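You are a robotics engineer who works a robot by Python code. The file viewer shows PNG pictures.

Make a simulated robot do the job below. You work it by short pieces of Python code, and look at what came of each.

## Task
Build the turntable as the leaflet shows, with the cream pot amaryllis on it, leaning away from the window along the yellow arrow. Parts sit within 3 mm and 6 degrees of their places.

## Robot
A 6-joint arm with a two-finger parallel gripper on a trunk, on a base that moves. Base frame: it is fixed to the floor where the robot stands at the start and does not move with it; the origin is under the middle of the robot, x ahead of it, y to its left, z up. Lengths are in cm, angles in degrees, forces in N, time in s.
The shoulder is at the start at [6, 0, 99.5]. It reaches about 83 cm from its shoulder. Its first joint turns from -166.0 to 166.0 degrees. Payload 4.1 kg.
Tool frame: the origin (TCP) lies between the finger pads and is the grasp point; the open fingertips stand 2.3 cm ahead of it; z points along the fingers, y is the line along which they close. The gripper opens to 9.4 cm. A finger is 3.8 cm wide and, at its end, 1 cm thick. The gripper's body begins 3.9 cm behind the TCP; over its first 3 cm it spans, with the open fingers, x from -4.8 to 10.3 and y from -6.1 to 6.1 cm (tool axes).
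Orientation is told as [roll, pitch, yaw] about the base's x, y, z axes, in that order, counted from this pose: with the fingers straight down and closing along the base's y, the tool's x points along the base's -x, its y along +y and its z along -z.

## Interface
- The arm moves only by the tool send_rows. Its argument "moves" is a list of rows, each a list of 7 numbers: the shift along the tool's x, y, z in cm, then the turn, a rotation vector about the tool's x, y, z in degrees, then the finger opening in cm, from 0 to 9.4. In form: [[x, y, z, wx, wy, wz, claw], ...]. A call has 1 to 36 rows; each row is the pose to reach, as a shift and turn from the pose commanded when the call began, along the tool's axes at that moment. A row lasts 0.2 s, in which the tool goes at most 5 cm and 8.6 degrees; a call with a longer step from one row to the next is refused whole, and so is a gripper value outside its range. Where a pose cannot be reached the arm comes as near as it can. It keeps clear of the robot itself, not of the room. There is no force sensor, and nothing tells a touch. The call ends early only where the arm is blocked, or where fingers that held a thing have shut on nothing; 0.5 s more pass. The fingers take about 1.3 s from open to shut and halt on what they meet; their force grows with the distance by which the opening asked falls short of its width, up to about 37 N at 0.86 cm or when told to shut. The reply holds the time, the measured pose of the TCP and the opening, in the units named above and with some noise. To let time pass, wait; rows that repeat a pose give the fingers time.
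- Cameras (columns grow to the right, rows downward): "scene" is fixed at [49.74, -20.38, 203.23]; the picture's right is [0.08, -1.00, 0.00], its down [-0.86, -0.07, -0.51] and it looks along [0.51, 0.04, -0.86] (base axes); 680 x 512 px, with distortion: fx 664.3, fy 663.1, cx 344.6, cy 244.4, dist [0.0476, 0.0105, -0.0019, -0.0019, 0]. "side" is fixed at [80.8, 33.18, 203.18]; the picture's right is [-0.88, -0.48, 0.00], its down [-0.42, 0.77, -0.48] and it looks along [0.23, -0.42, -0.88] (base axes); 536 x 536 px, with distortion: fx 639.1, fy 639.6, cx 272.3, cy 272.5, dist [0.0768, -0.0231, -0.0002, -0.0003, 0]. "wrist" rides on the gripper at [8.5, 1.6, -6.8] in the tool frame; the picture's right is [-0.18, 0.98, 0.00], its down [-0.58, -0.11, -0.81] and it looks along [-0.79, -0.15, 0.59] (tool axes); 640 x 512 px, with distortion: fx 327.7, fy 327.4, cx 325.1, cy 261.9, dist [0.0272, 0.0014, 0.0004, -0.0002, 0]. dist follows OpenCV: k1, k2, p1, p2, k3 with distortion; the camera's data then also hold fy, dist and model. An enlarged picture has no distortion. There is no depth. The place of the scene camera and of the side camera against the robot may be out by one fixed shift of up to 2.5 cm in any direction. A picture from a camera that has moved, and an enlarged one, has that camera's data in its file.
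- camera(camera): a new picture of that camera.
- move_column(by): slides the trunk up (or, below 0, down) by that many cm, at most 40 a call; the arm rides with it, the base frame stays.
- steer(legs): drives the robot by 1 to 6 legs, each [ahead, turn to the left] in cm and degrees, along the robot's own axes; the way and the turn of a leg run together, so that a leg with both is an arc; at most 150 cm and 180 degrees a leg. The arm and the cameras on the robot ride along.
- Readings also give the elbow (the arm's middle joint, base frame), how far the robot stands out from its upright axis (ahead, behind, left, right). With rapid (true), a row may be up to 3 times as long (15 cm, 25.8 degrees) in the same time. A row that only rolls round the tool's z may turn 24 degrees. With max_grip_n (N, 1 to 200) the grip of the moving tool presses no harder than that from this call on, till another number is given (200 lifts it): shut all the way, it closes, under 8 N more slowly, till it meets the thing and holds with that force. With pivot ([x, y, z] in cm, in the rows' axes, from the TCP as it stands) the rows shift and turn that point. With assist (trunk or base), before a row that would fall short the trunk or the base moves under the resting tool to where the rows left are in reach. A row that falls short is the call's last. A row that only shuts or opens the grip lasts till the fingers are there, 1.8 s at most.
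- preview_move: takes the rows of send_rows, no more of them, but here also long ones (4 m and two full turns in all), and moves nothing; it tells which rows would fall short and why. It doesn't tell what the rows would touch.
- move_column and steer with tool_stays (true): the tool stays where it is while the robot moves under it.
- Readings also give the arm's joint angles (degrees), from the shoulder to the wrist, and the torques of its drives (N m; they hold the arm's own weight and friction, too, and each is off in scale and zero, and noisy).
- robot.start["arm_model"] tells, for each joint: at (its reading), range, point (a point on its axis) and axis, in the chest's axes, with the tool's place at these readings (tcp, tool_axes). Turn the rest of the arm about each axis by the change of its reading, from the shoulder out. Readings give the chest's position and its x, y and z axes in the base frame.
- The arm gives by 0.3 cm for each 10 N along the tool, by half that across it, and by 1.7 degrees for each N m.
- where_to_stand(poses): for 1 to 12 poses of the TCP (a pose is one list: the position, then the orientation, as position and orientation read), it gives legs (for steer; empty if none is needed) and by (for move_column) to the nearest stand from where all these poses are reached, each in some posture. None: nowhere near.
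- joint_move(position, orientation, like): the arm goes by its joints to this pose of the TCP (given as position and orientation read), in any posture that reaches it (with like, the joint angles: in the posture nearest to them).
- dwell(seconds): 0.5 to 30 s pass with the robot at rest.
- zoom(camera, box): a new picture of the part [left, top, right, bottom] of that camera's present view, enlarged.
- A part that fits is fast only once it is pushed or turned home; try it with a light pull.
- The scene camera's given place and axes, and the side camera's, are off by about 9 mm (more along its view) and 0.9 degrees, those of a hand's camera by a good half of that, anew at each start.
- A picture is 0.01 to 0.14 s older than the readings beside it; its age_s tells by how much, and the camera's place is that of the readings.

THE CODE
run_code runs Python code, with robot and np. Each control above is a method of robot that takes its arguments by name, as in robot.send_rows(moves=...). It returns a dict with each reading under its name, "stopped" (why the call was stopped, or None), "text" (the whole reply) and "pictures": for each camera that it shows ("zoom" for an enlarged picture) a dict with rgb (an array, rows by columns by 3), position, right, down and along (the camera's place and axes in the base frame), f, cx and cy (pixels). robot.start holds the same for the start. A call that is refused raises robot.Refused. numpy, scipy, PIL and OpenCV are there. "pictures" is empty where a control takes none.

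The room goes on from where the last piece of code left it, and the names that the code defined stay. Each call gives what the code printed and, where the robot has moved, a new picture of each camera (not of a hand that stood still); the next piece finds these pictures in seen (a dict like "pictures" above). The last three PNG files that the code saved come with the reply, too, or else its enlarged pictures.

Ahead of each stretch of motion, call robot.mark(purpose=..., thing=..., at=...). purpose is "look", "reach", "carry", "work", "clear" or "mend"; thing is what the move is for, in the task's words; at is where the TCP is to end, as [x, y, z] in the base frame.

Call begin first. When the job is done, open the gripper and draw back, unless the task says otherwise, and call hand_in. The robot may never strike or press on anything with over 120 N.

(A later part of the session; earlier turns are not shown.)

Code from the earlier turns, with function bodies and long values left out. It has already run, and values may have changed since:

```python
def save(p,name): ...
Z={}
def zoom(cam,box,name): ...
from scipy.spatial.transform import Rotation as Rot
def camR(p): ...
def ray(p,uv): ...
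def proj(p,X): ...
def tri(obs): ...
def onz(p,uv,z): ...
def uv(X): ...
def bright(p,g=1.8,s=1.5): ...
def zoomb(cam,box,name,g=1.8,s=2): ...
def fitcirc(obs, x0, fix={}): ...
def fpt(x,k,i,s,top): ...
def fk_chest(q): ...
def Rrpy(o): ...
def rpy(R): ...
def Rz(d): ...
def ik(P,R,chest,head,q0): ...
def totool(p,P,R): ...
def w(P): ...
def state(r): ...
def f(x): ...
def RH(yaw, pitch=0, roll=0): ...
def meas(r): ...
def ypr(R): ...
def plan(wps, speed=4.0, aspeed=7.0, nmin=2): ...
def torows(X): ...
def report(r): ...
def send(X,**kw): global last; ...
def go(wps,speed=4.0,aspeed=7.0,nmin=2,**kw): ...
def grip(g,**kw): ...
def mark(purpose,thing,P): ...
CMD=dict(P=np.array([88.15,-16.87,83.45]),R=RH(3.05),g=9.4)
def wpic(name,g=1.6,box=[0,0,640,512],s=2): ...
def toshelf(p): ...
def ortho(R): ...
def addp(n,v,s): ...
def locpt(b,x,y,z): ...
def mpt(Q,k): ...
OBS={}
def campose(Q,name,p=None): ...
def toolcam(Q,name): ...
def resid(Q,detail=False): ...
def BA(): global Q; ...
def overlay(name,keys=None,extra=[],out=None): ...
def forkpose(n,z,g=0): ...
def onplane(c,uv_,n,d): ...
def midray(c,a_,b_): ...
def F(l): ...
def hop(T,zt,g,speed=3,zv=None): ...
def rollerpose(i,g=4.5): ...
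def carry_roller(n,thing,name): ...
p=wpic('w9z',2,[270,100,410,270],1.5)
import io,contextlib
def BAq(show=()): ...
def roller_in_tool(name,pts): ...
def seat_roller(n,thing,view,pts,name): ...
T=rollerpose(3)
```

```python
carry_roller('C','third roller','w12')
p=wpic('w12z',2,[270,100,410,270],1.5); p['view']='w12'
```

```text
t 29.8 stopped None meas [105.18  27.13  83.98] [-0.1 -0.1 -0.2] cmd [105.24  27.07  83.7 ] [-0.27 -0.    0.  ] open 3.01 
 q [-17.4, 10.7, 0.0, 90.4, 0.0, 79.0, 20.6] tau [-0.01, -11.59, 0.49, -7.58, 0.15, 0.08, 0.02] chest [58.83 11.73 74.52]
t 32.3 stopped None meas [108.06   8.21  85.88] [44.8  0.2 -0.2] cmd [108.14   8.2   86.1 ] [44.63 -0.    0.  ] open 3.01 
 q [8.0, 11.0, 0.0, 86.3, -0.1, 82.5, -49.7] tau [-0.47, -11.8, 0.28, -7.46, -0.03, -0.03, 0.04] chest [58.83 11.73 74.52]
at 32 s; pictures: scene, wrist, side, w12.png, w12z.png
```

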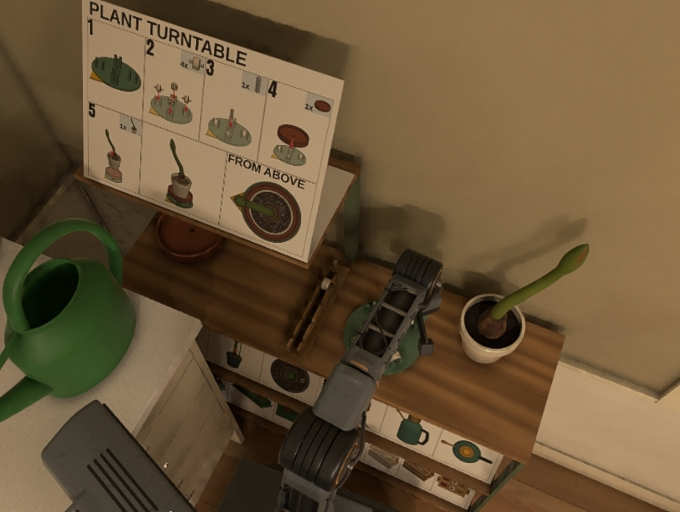

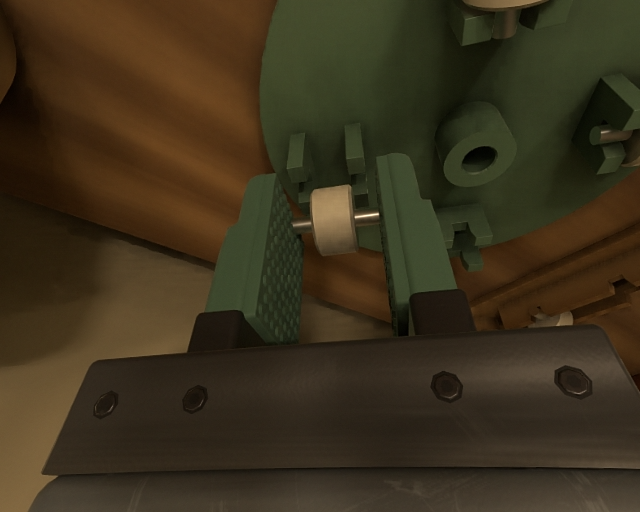

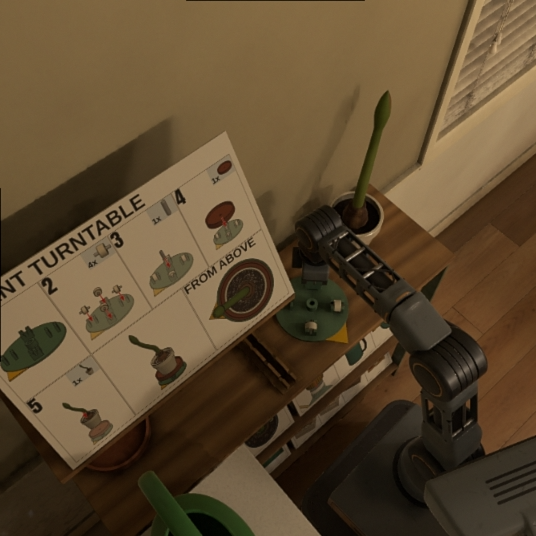

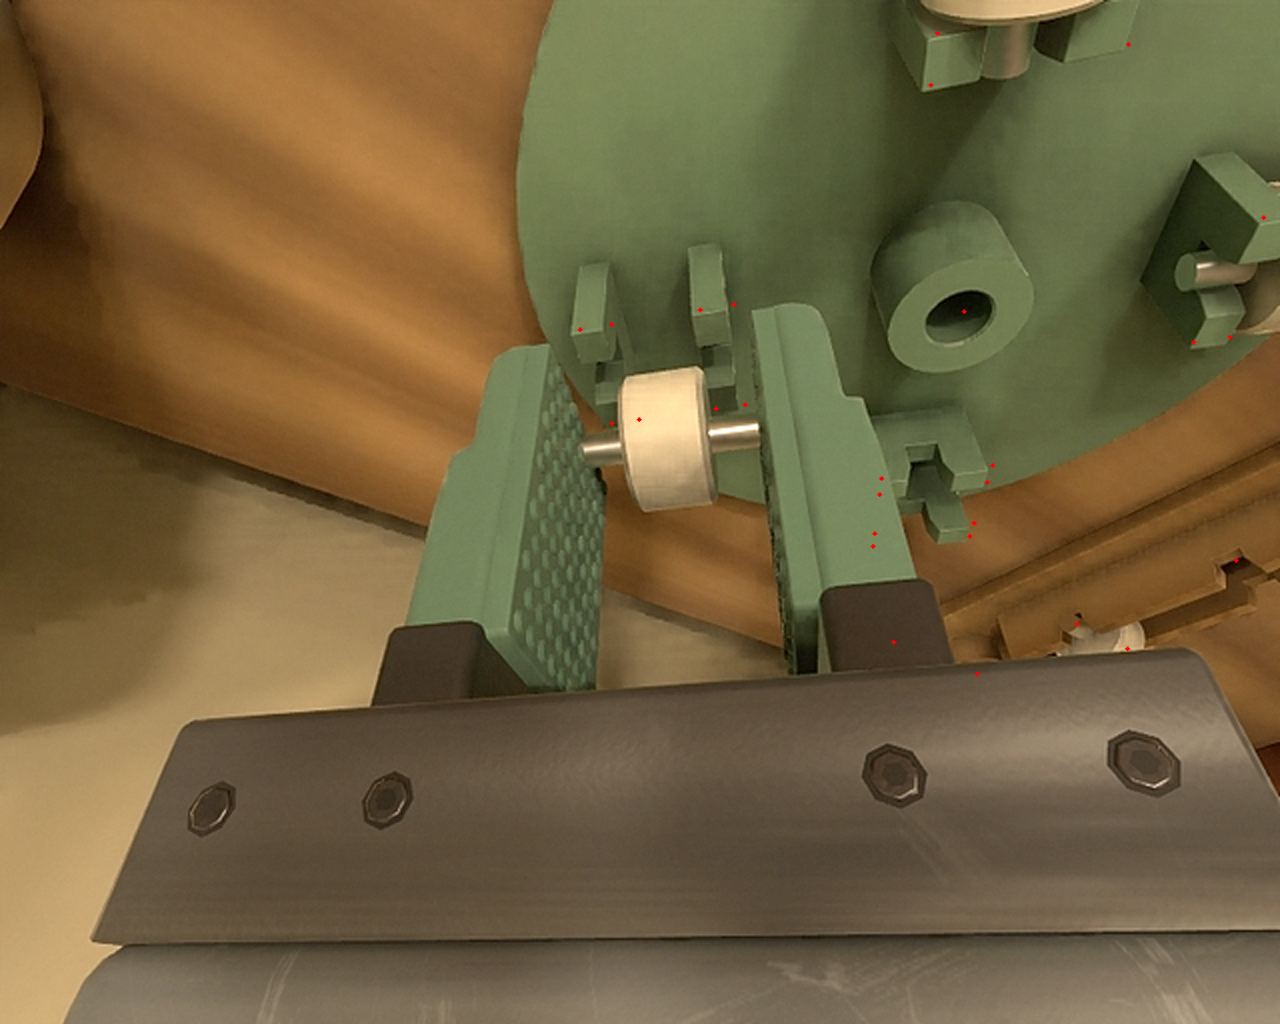

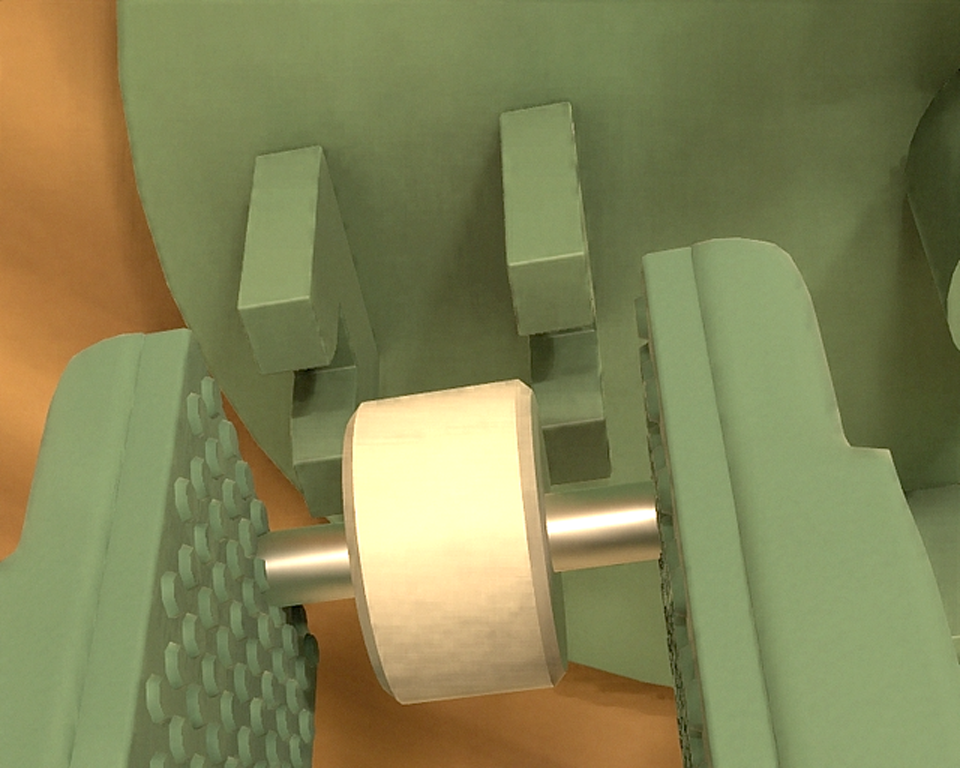

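```python
OBS['w12']=F([('B',1,1,1,923,92),('B',2,1,1,929,38),('B',1,-1,1,1128,50),('D',1,1,1,986,469),('D',4,1,1,963,541),('A',1,-1,1,1192,349),('A',2,-1,1,1228,344),('A',1,1,1,1259,226),('A',1,1,0,1196,159),('A',2,1,0,1234,152)])+[(('hub',),(959,318))]
OBS['w12z']=F([('C',4,-1,1,238,309),('C',3,-1,1,309,298),('C',2,-1,1,508,265),('C',1,-1,1,584,253),('C',4,-1,0,257,156),('C',3,-1,0,320,146),('C',2,-1,0,501,113),('C',1,-1,0,570,101)])
BAq(['w12','w12z'])
def seat_roller(n,thing,view,pts,name):
    off=roller_in_tool(view+'z',pts); dv=Q['v_'+view]*.7
    T=np.array(forkpose(n,82.04)); T[:3]-=RH(T[3])@off+np.r_[dv[:2],0]; T[3]-=dv[5]; T[2]-=.03; print(T)
    assert np.linalg.norm(T[:2]-CMD['P'][:2])<.4 and abs(T[2]-83.68)<.2
    mark('carry',thing,T); H=T.copy();H[2]=85.4
    go([H,T],speed=1.0)
    p=wpic(name,2,[220,90,460,330],1.5)
seat_roller('C','third roller','w12',[(360,403),(518,379),(401,704),(552,686)],'w13')
```

```text
{'wc_t': array([-0.29, -0.26,  0.43]), 'wc_r': array([0.22, 0.41, 0.62]), 'base': array([104.41,  12.01,  82.68,  -0.38]), 'rack': array([96.34, 27.07, 82.18, -0.27])}
w12 [-0.06  0.06 -0.13  0.02 -0.24  0.07] res 3.6
w12z None res 1.0
roller in tool [-0.19 -0.    1.75] [-0.09  0.01  1.65]
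[108.14   8.02  83.71  44.57   0.     0.     0.  ]
t 33.5 stopped None meas [108.14   8.06  83.68] [44.8  0.1 -0.2] cmd [108.14   8.02  83.71] [44.57 -0.    0.  ] open 3.01 
 q [8.3, 11.4, 0.0, 89.6, -0.1, 78.8, -49.9] tau [-0.79, -8.95, 0.31, -6.22, 0.38, -0.38, 0.0] chest [58.81 11.72 74.53]
at 34 s; pictures: scene, wrist, side, w13.png
```

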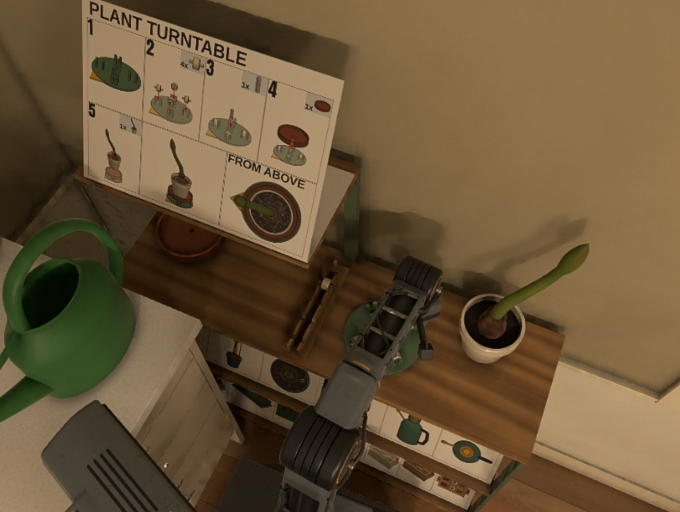

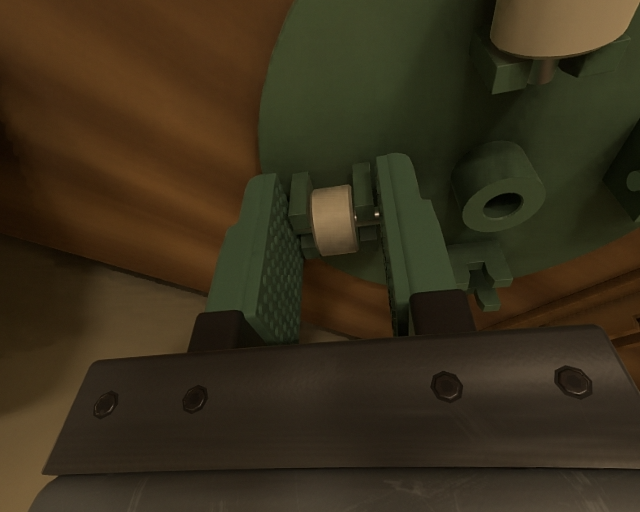

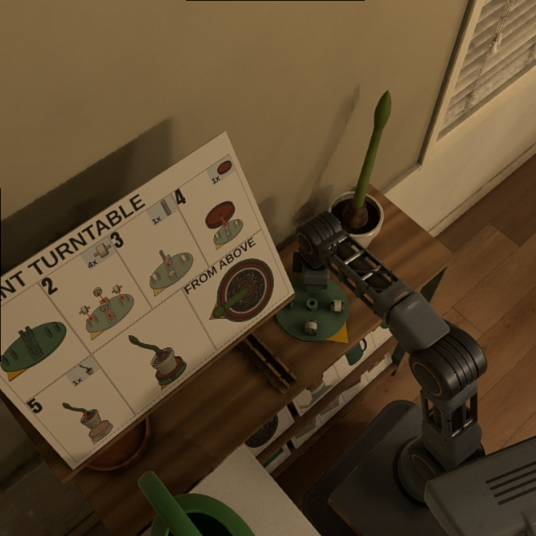

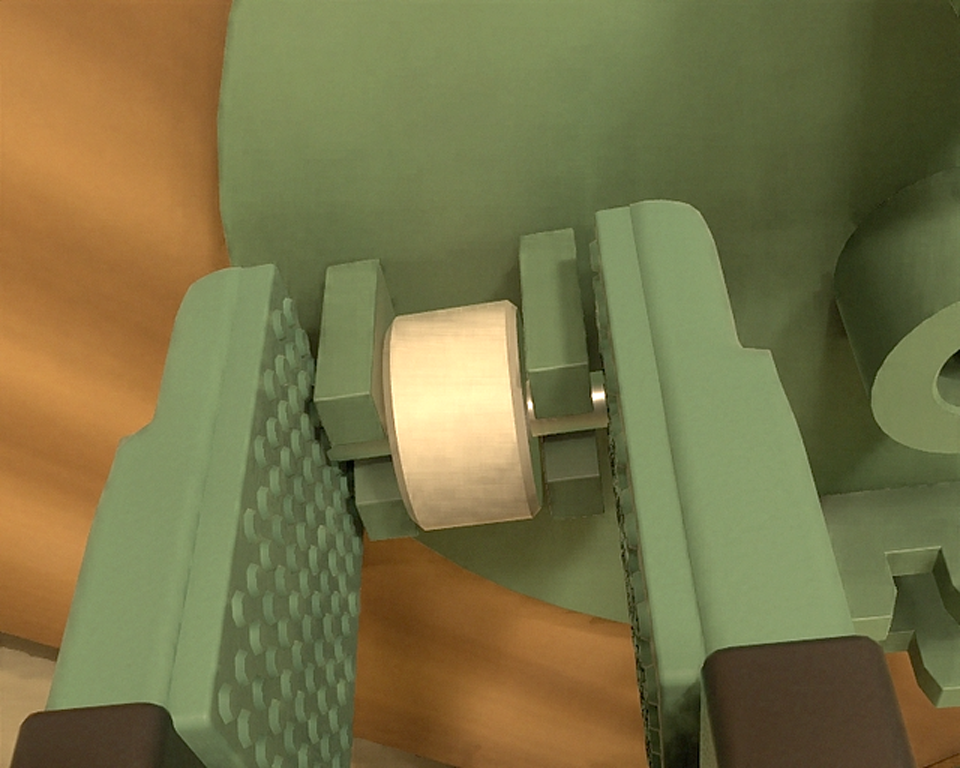

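```python
mark('clear','third roller',CMD['P']); grip(4.5)
T=rollerpose(4); T[1]+=.03; T[2]=83.72; mark('reach','fourth roller',T)
go(hop(T,87.0,4.5),3)
wpic('w14'); overlay('w14')
p=wpic('w14z',2.5,[290,240,430,350],1.5); p['view']='w14'
```

```text
t 34.3 stopped None meas [108.16   8.2   83.58] [44.8  0.1 -0.2] cmd [108.14   8.02  83.71] [44.57 -0.    0.  ] open 4.57 
 q [8.3, 11.5, 0.0, 89.8, -0.1, 78.6, -49.9] tau [0.05, -12.45, 0.58, -7.53, 0.01, 0.01, 0.0] chest [58.83 11.73 74.51]
t 36.9 stopped None meas [109.94  27.13  83.35] [-0.2 -0.   0.3] cmd [109.8   27.04  83.72] [-0.27 -0.    0.  ] open 4.57 
 q [-15.3, 19.3, 0.0, 79.4, 0.2, 81.2, 18.6] tau [-0.32, -14.01, 0.23, -7.55, 0.11, -0.01, -0.02] chest [58.83 11.73 74.52]
at 37 s; pictures: scene, wrist, side, w14.png, w14z.png
```

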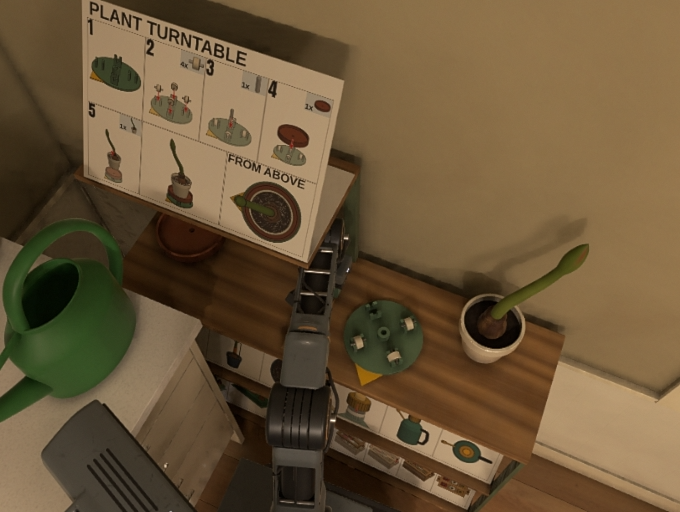

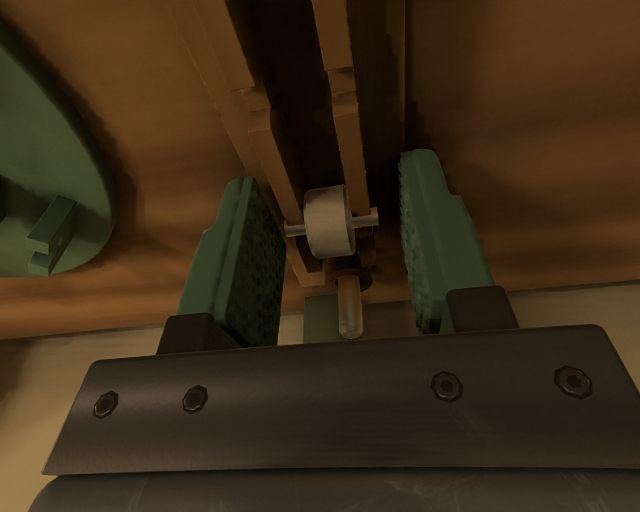

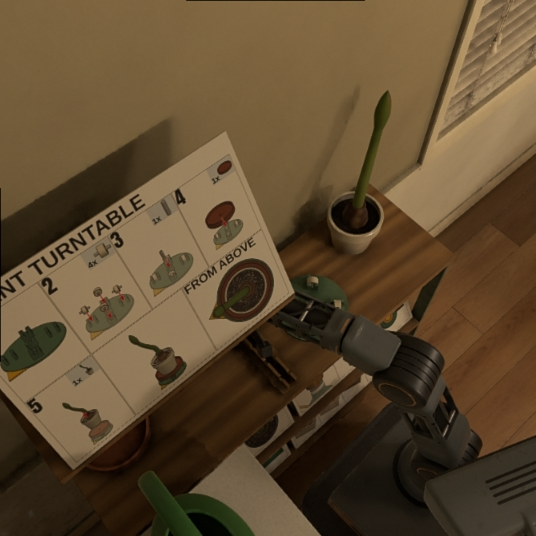

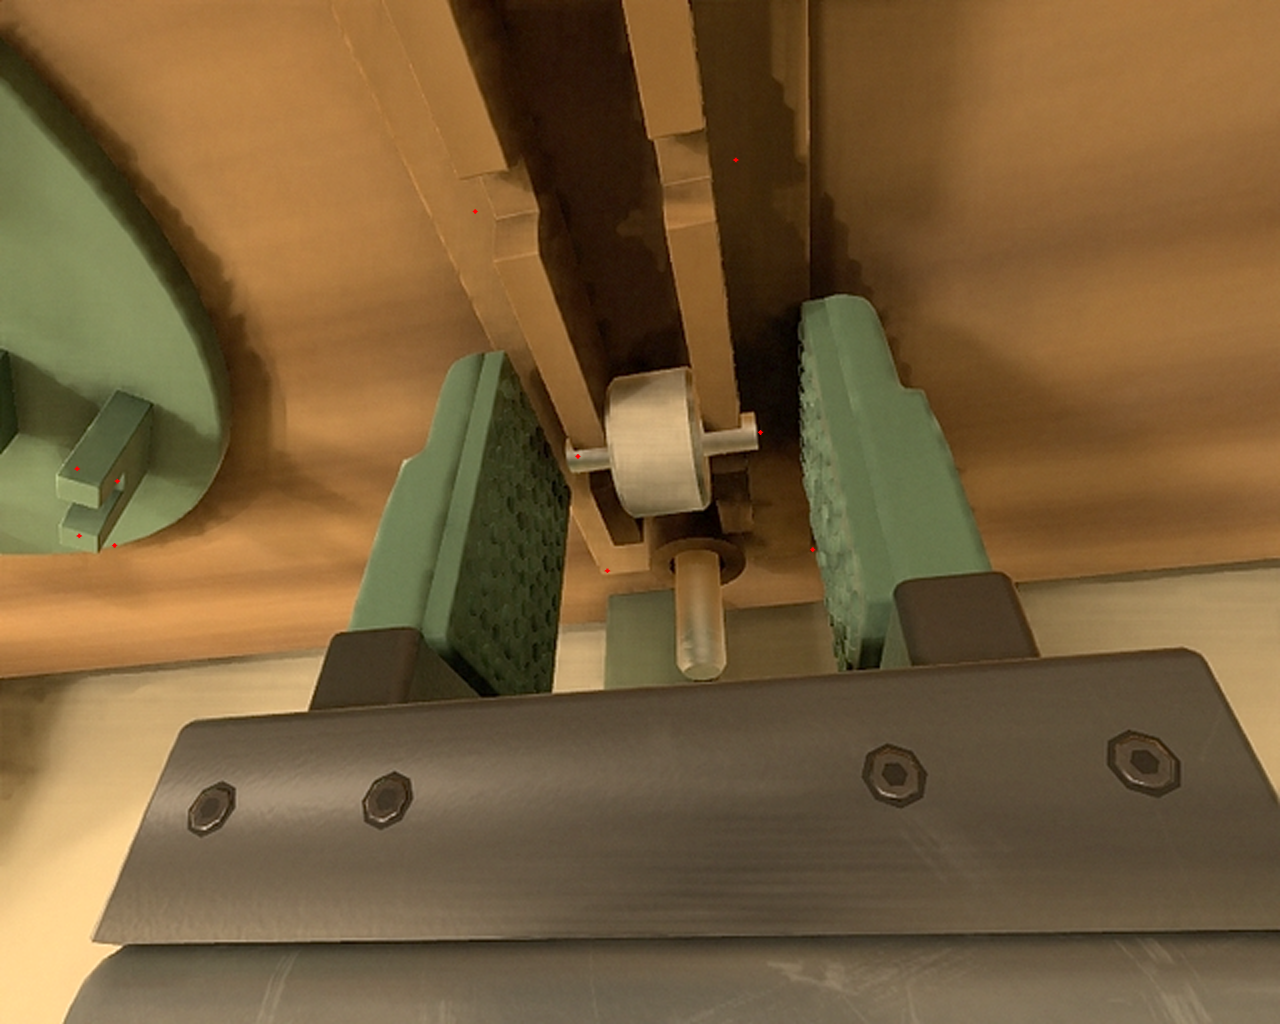

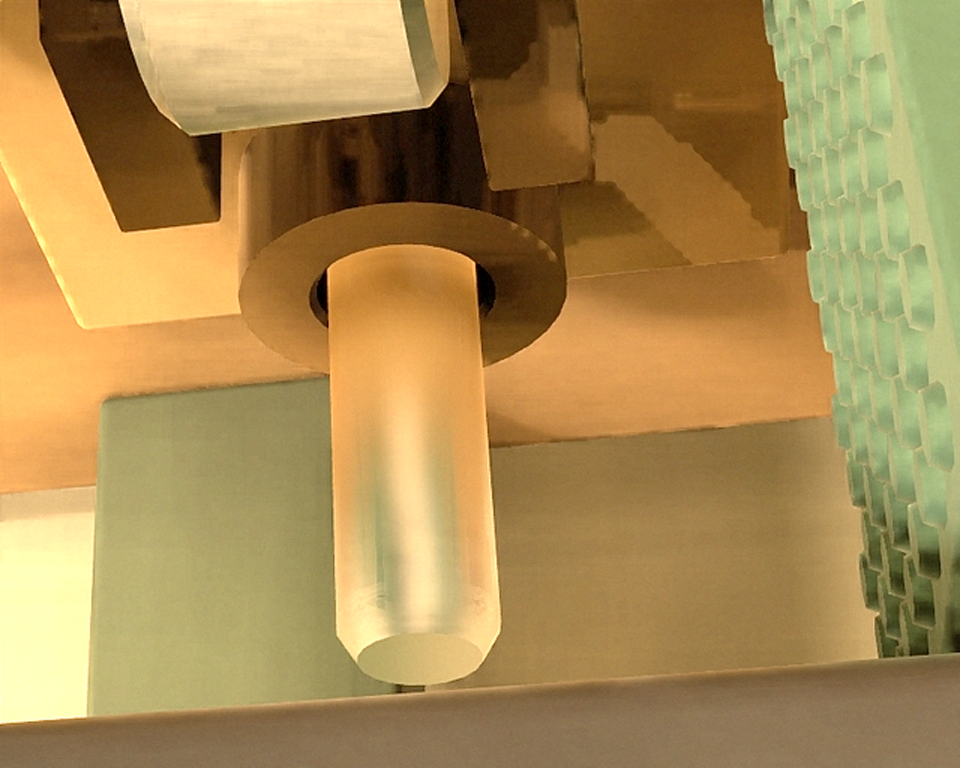

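```python
carry_roller('D','fourth roller','w15')
p=wpic('w15z',2,[270,100,410,270],1.5); p['view']='w15'
```

```text
t 38.3 stopped None meas [109.97  27.11  83.32] [-0.2 -0.   0.3] cmd [109.8   27.04  83.72] [-0.27 -0.    0.  ] open 3.05 
 q [-15.2, 19.4, 0.0, 79.4, 0.2, 81.2, 18.5] tau [0.45, -13.37, 0.28, -7.59, 0.12, 0.06, 0.0] chest [58.83 11.73 74.52]
t 40.7 stopped None meas [108.23  15.67  86.08] [-45.6   0.1   0.1] cmd [108.25  15.8   86.1 ] [-45.38  -0.     0.  ] open 3.05 
 q [-1.7, 11.4, 0.0, 85.7, 0.0, 82.8, 50.4] tau [-0.12, -11.37, 0.44, -7.98, 0.1, 0.14, -0.02] chest [58.83 11.73 74.52]
at 41 s; pictures: scene, wrist, side, w15.png, w15z.png
```

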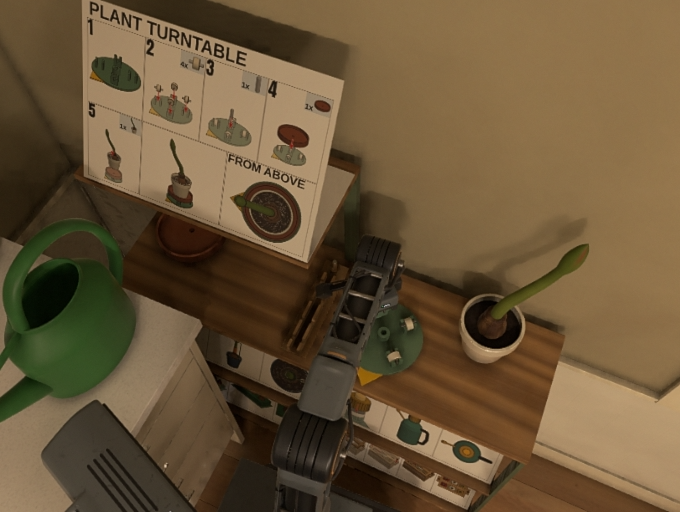

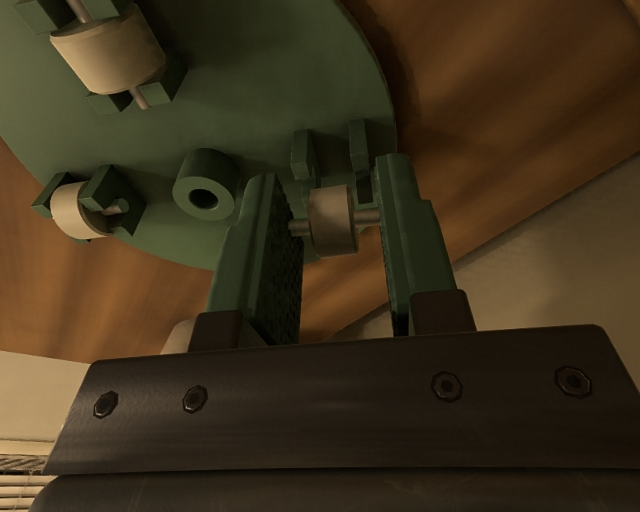

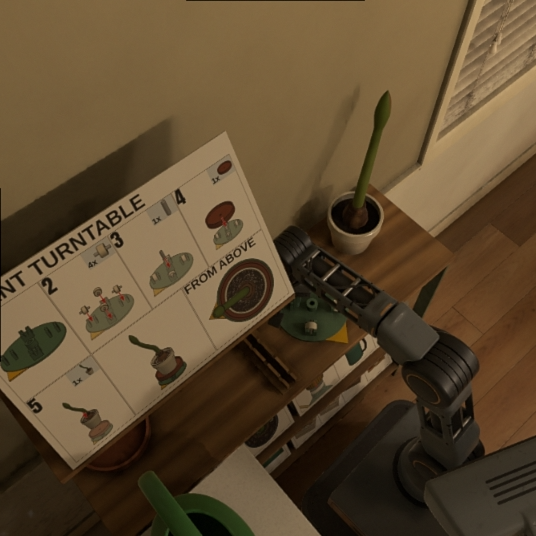

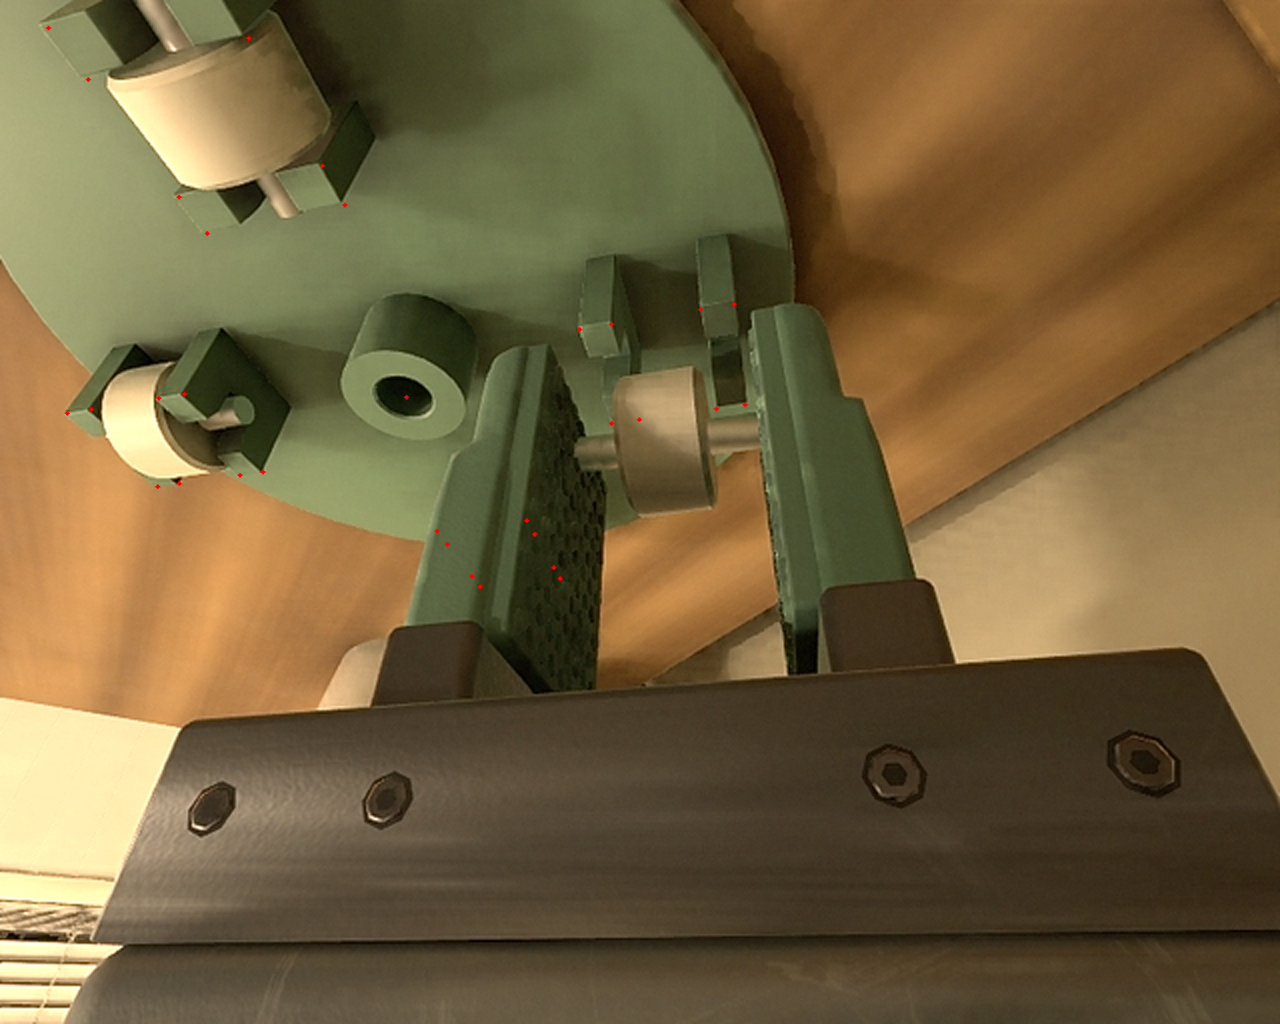

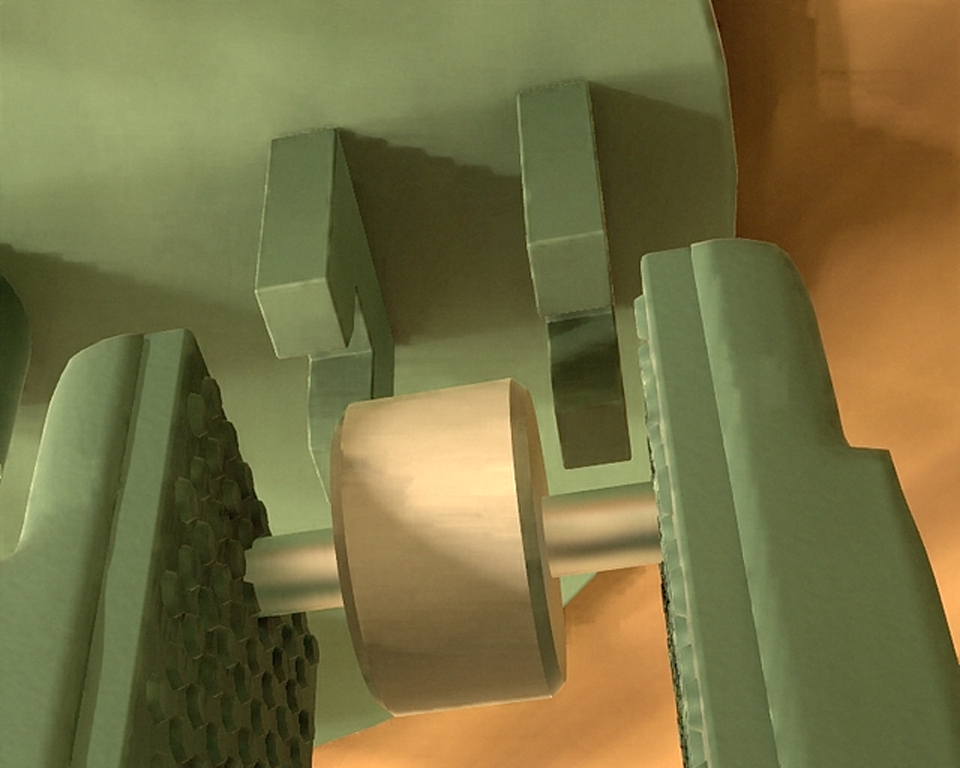

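```python
addp('v_w14',[.14,.08,-.35,.3,0,0],[.1,.1,.15,.2,.2,.2]); addp('pintop',[114.2,27,84.7],2); addp('holder',[114.2,27,82],2); addp('post',[118.2,24,80],2)
OBS['w14']=F([('D',3,1,1,57,475),('D',4,1,1,99,487),('D',3,1,0,118,391),('D',4,1,0,153,403),('D',4,-1,1,98,552),('D',3,-1,1,60,543)])+[(('ax',4,1),(757,431)),(('ax',4,-1),(569,457)),(('plate',1,-1),(602,575))]
OBS['w14z']=[(('free','pintop'),(420,658)),(('free','holder'),(403,292)),(('free','post'),(103,398)),(('plate',1,-1),(82,329))]
OBS['rack1']+=[(('free','pintop'),(777,65)),(('free','holder'),(778,124)),(('free','post'),(972,74))]
OBS['w15']=F([('A',1,-1,1,340,202),('A',2,-1,1,320,162),('A',1,1,1,203,231),('A',2,1,1,175,194),('A',3,1,1,83,74),('A',4,1,1,41,21),('B',4,-1,1,66,412),('B',1,-1,1,184,394),('B',1,-1,0,221,328),('B',1,1,0,292,406)])+[(('hub',),(403,396))]
OBS['w15z']=F([('D',1,1,1,255,290),('D',2,1,1,327,278),('D',3,1,1,528,243),('D',4,1,1,604,231),('D',1,1,0,273,139),('D',2,1,0,336,127),('D',3,1,0,518,94),('D',4,1,0,587,80)])
BAq(['w14','w14z','w15','w15z']); print(Q['pintop'],Q['holder'],Q['post'])
pts=[(347,404),(511,378),(394,717),(552,697)]; roller_in_tool('w15z',pts)
d=Q['v_w14']; print('at grasp',(Rot.from_rotvec(d[3:],degrees=True).as_matrix()@Z['w14']['cmd'][1]).T@(locpt(Q['rack'],3*Q['rk'][0],0,0)-Z['w14']['cmd'][0]-d[:3]))
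```

```text
{'wc_t': array([-0.31, -0.26,  0.44]), 'wc_r': array([0.22, 0.41, 0.61]), 'base': array([104.42,  12.03,  82.68,  -0.32]), 'rack': array([96.34, 27.08, 82.18, -0.24])}
w14 [ 0.16  0.07 -0.19  0.42  0.09 -0.06] res 1.7
w14z None res 0.4
w15 [ 0.03 -0.05 -0.03 -0.05 -0.07 -0.17] res 2.4
w15z None res 1.6
[114.35  27.    84.26] [114.35  27.01  81.65] [117.98  23.96  80.  ]
roller in tool [ 0.11 -0.    1.39] [-0.16 -0.05  1.65]
at grasp [ 0.13 -0.09  1.35]
at 41 s; pictures: none, as the robot has not moved
```

```python
off=np.array([.1,0,1.39]); dv=Q['v_w15']*.6
T=np.array(forkpose('D',82.04)); T[:3]-=RH(T[3])@off+np.r_[dv[:2],0]; T[3]-=dv[5]; print(T)
mark('carry','fourth roller',T); H=T.copy();H[2]=85.2
go([H,T],speed=1.0)
p=wpic('w16',2,[220,90,460,330],1.5)
for P,o in [((114.35,27,84.3),(0,0)),((114,27,84.6),(0,12)),((114,27,88),(0,12)),((113.7,27,84.9),(0,20)),((113.7,27,88.2),(0,20))]:
    q,J,c_=ik(P,RH(*o),np.array([58.83,11.73,74.5]),3.15,[0,30,0,60,0,80,0]); print(P,o,q,'elbow',J[3],J[4],'wrist',J[5],round(c_,3))
```

```text
[108.31  15.78  83.43 -45.22   0.     0.     0.  ]
t 41.9 stopped None meas [108.12  15.82  83.37] [-45.4   0.2   0.2] cmd [108.31  15.78  83.43] [-45.22  -0.     0.  ] open 3.05 
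 q [-1.9, 11.6, 0.0, 89.8, -0.1, 78.3, 50.4] tau [-0.91, -10.22, 0.27, -5.8, 0.32, 0.22, -0.03] chest [58.83 11.73 74.53]
(114.35, 27, 84.3) (0, 0) [-13.63  28.07   0.    65.27   0.01  86.66  16.78] elbow [ 81.95  17.22 100.34] [ 92.45  20.4  103.33] wrist [114.35  26.99 102.  ] 0.0
(114, 27, 84.6) (0, 12) [-15.02  19.85   0.    77.51  -3.92  71.26  19.06] elbow [ 78.13  16.43 102.63] [ 88.73  19.91 104.84] wrist [110.32  26.99 101.91] 0.0
(114, 27, 88) (0, 12) [-15.02  20.06   0.    71.46  -3.81  77.08  18.65] elbow [ 78.23  16.46 102.58] [ 88.56  19.86 105.92] wrist [110.32  26.99 105.31] 0.0
(113.7, 27, 84.9) (0, 20) [-16.07  14.92   0.    84.95  -7.37  61.36  21.69] elbow [ 75.72  15.86 103.73] [ 86.33  19.57 105.45] wrist [107.64  26.99 101.53] 0.0
(113.7, 27, 88.2) (0, 20) [-16.07  14.82   0.    79.51  -7.03  66.86  20.92] elbow [ 75.67  15.84 103.76] [ 86.07  19.48 106.55] wrist [107.64  26.99 104.83] 0.0
at 42 s; pictures: scene, wrist, side, w16.png
```

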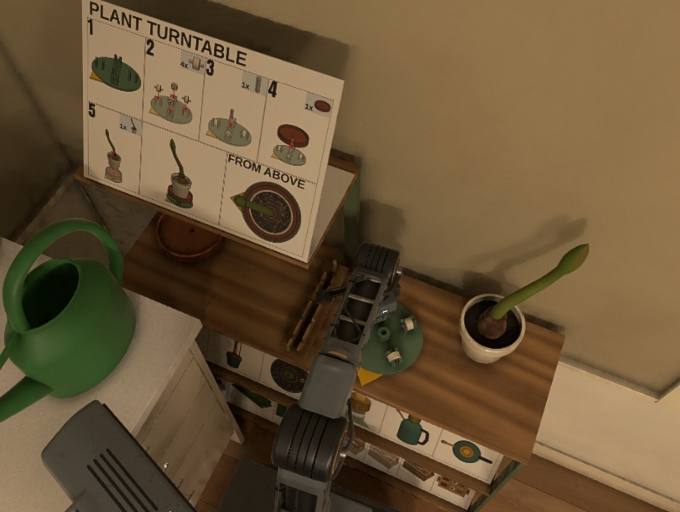

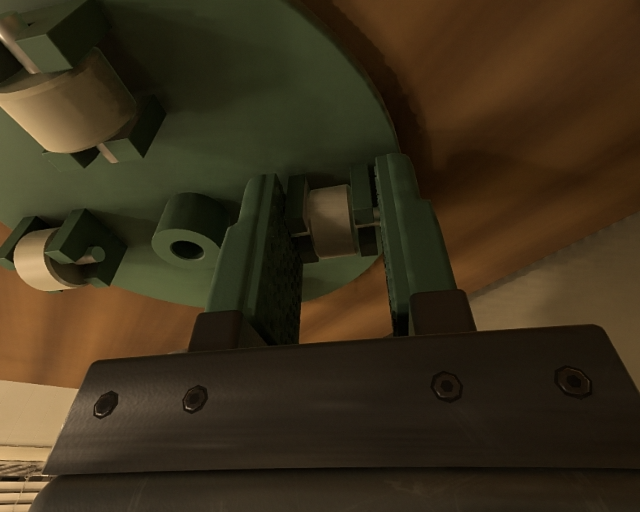

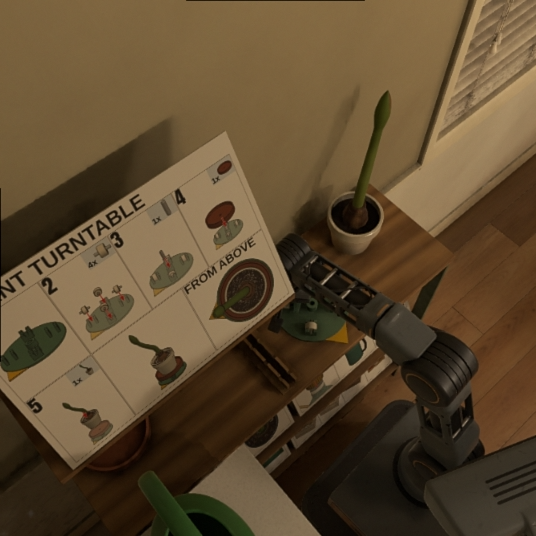

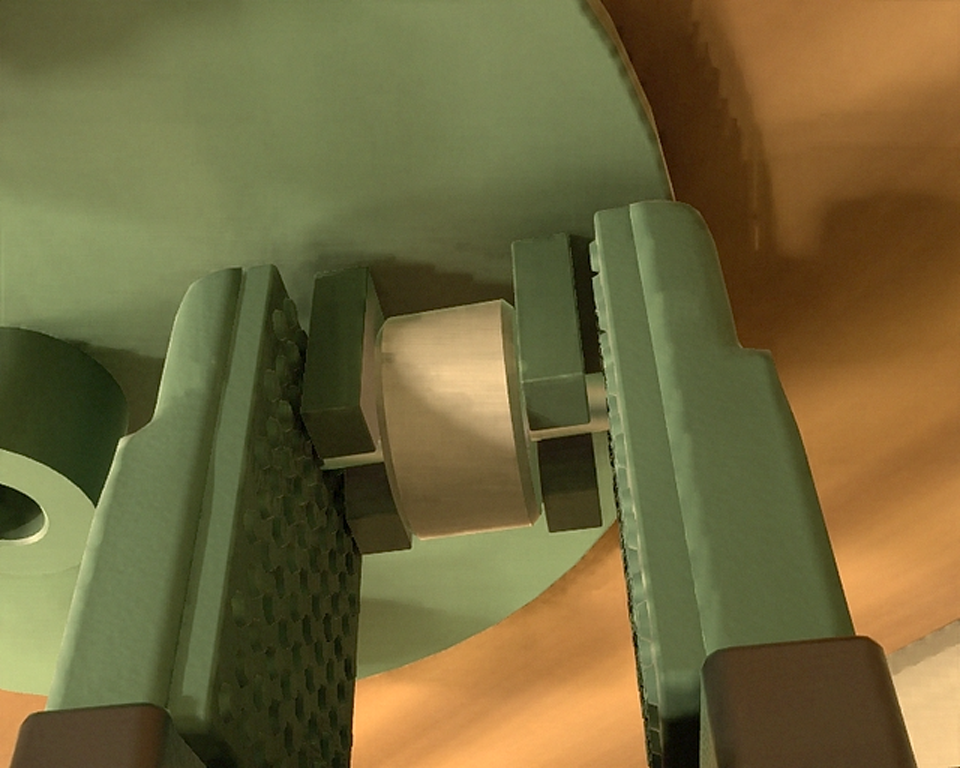

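```python
mark('clear','fourth roller',CMD['P']); grip(4.5)
T=np.array([113.56,26.98,85.13,0,20,0,2.8]); mark('reach','pin',T)
P=CMD['P'];a=ypr(CMD['R'])
wps=[[P[0],P[1],86.2,*a,4.5],[P[0],P[1],87.5,*a,4.5],[T[0]-1,T[1],87.6,0,20,0,2.8],[T[0]-.4,T[1],86.6,0,20,0,2.8],T]
X=plan(wps,3); print(X); print(robot.preview_move(moves=torows(X))['text'])
send(X)
wpic('w17'); overlay('w17',extra=[Q['pintop'],Q['holder'],Q['post']])
p=wpic('w17z',2.5,[270,140,410,290],1.5); p['view']='w17'
```

```text
t 42.9 stopped None meas [108.26  16.01  83.2 ] [-44.9   0.2  -0.3] cmd [108.31  15.78  83.43] [-45.22  -0.     0.  ] open 4.55 
 q [-2.0, 11.9, 0.0, 89.7, -0.2, 78.5, 50.1] tau [-0.18, -11.89, 0.43, -8.04, 0.07, 0.12, -0.01] chest [58.83 11.73 74.52]
[[108.31  15.78  84.42 -45.22   0.     0.     4.5 ]
 [108.31  15.78  86.41 -45.22   0.     0.     4.5 ]
 [108.81  17.1   87.34 -39.91   2.35   0.     4.3 ]
 [109.4   18.67  87.47 -33.56   5.16   0.     4.06]
 [110.    20.24  87.53 -27.2    7.97   0.     3.82]
 [110.6   21.82  87.55 -20.85  10.78   0.     3.58]
 [111.21  23.39  87.55 -14.5   13.59   0.     3.35]
 [111.84  24.96  87.5   -8.15  16.4    0.     3.11]
 [112.55  26.53  87.34  -1.8   19.2    0.     2.87]
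 [113.28  26.98  86.08   0.    20.     0.     2.8 ]
 [113.56  26.98  85.13   0.    20.     0.     2.8 ]]
every row is in reach
t 45.5 stopped None meas [113.59  27.26  85.24] [ 0. 20. -0.] cmd [113.56  26.98  85.13] [ 0. 20.  0.] open 2.79 
 q [-16.3, 14.9, 0.0, 84.3, -7.4, 62.0, 21.8] tau [0.39, -12.88, 0.51, -7.96, 0.01, -0.37, -0.07] chest [58.83 11.73 74.52]
at 46 s; pictures: scene, wrist, side, w17.png, w17z.png
```

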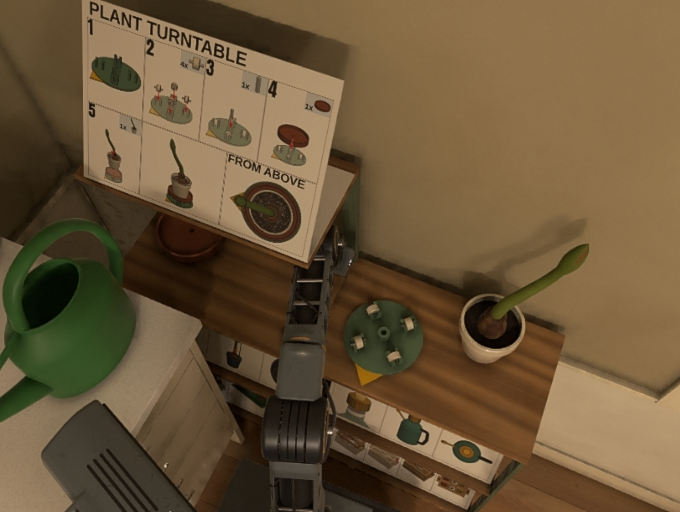

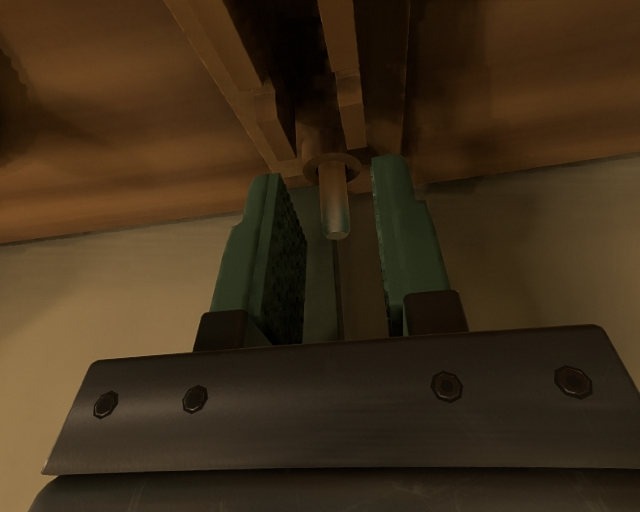

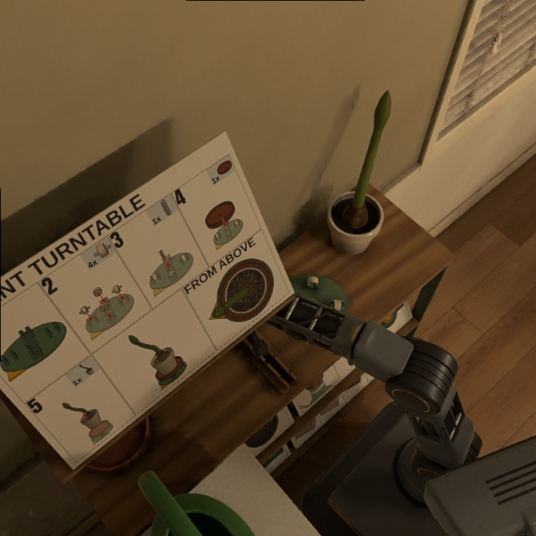

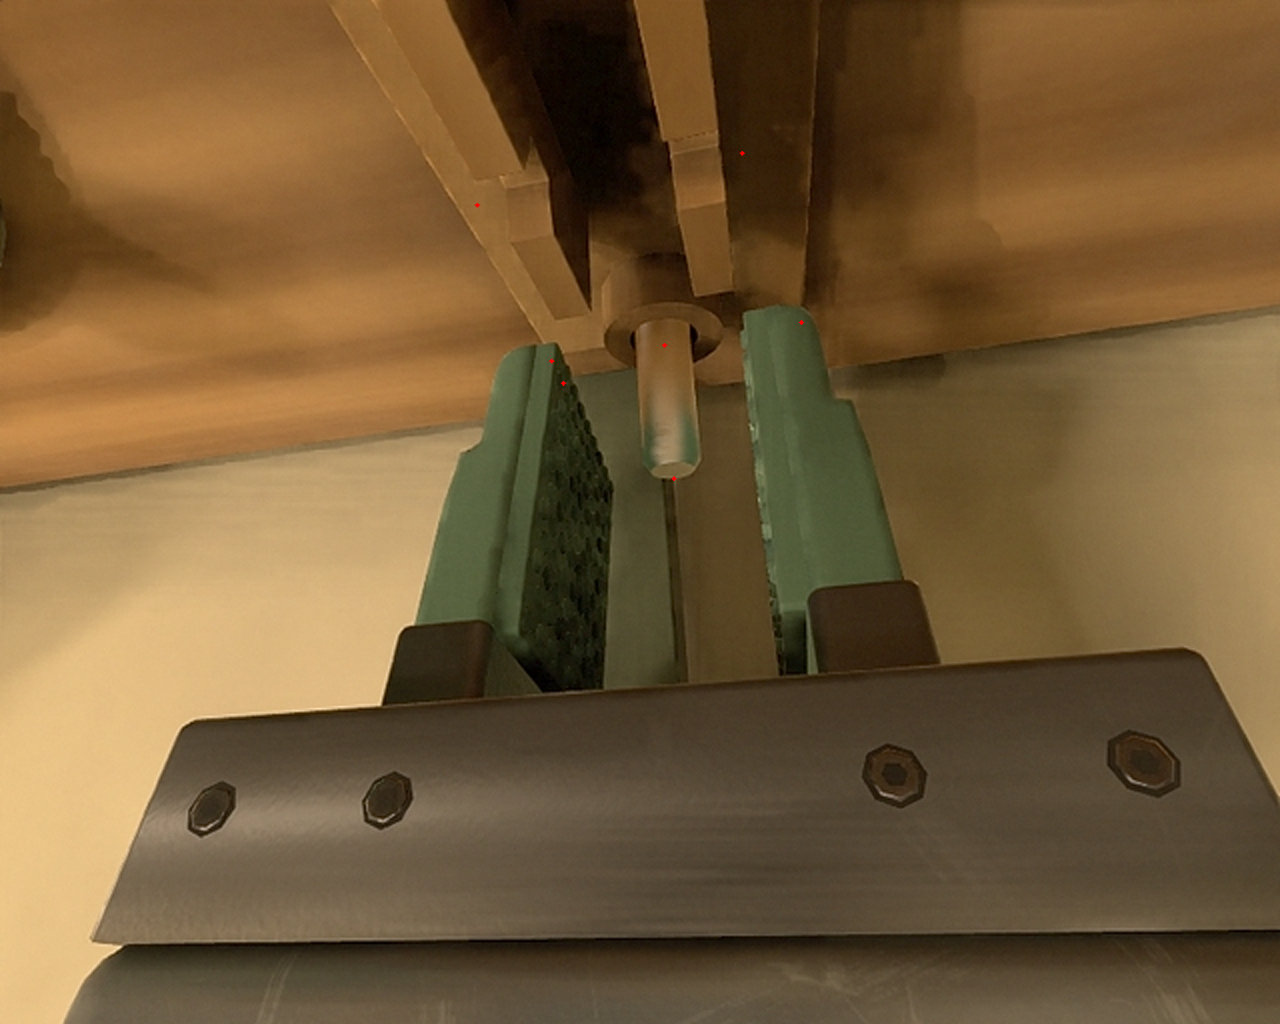

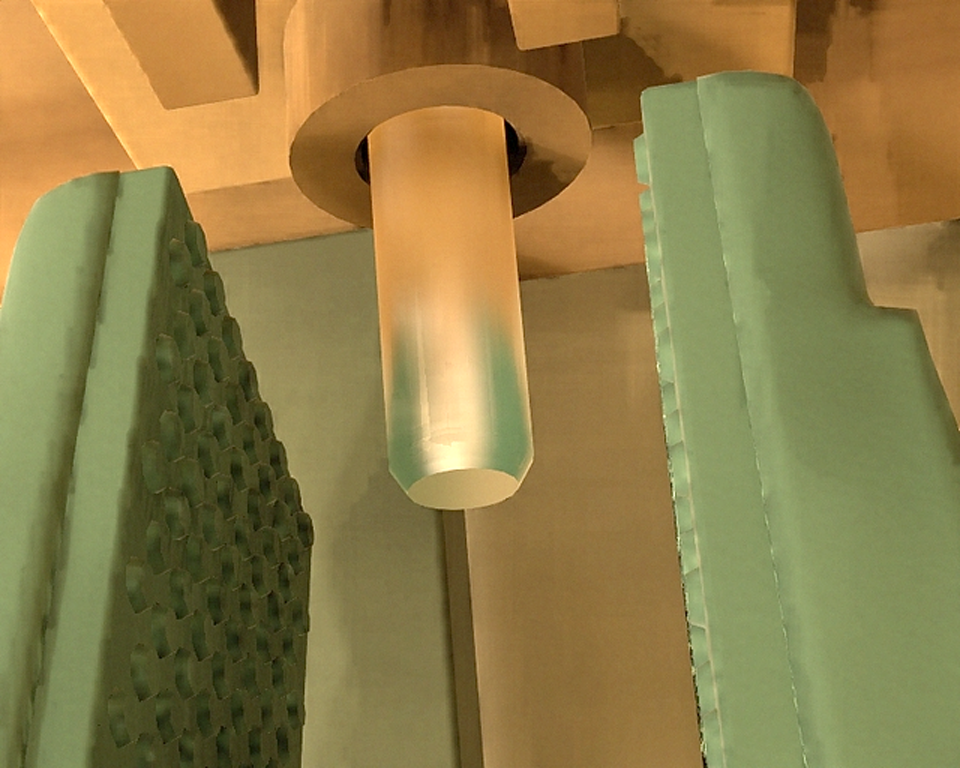

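```python
r=grip(0,max_grip_n=30); assert .6<r['opening']<1.2
p=wpic('w18z',2.5,[270,140,410,290],1.5)
P=CMD['P']; hb=mpt(Q,('hub',))
T=np.array([hb[0]-.79,hb[1],88.0,0,20,0,0]); mark('carry','pin',T)
wps=[[P[0],P[1],87.2,0,20,0,0],[P[0],P[1],88.5,0,20,0,0],[T[0]+.8,T[1]+1.2,89.1,0,20,0,0],T]
X=plan(wps,2.5); print(X[:,:3])
send(X)
wpic('w19'); overlay('w19')
p=wpic('w19z',2,[260,90,410,260],1.5); p['view']='w19'
```

```text
t 47.0 stopped None meas [113.53  27.26  85.25] [-0.  19.9 -0. ] cmd [113.56  26.98  85.13] [ 0. 20.  0.] open 0.88 
 q [-16.3, 14.8, 0.0, 84.4, -7.4, 62.1, 21.8] tau [-0.24, -12.8, 0.5, -8.72, -0.08, -0.26, 0.02] chest [58.83 11.73 74.52]
[[113.56  26.98  85.91]
 [113.56  26.98  87.46]
 [112.56  25.48  88.38]
 [111.28  23.55  88.59]
 [110.    21.61  88.73]
 [108.71  19.68  88.82]
 [107.42  17.74  88.86]
 [106.14  15.8   88.83]
 [104.85  13.87  88.65]
 [104.01  12.61  88.34]
 [103.63  12.03  88.  ]]
t 49.7 stopped None meas [103.58  12.25  87.89] [ 0.1 19.9 -0.1] cmd [103.63  12.03  88.  ] [ 0. 20.  0.] open 0.88 
 q [2.9, -8.6, 0.0, 106.8, -0.2, 61.9, 0.2] tau [-0.3, -7.04, 0.36, -7.8, 0.01, -0.51, 0.01] chest [58.82 11.73 74.52]
at 50 s; pictures: scene, wrist, side, w18z.png, w19.png, w19z.png
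```

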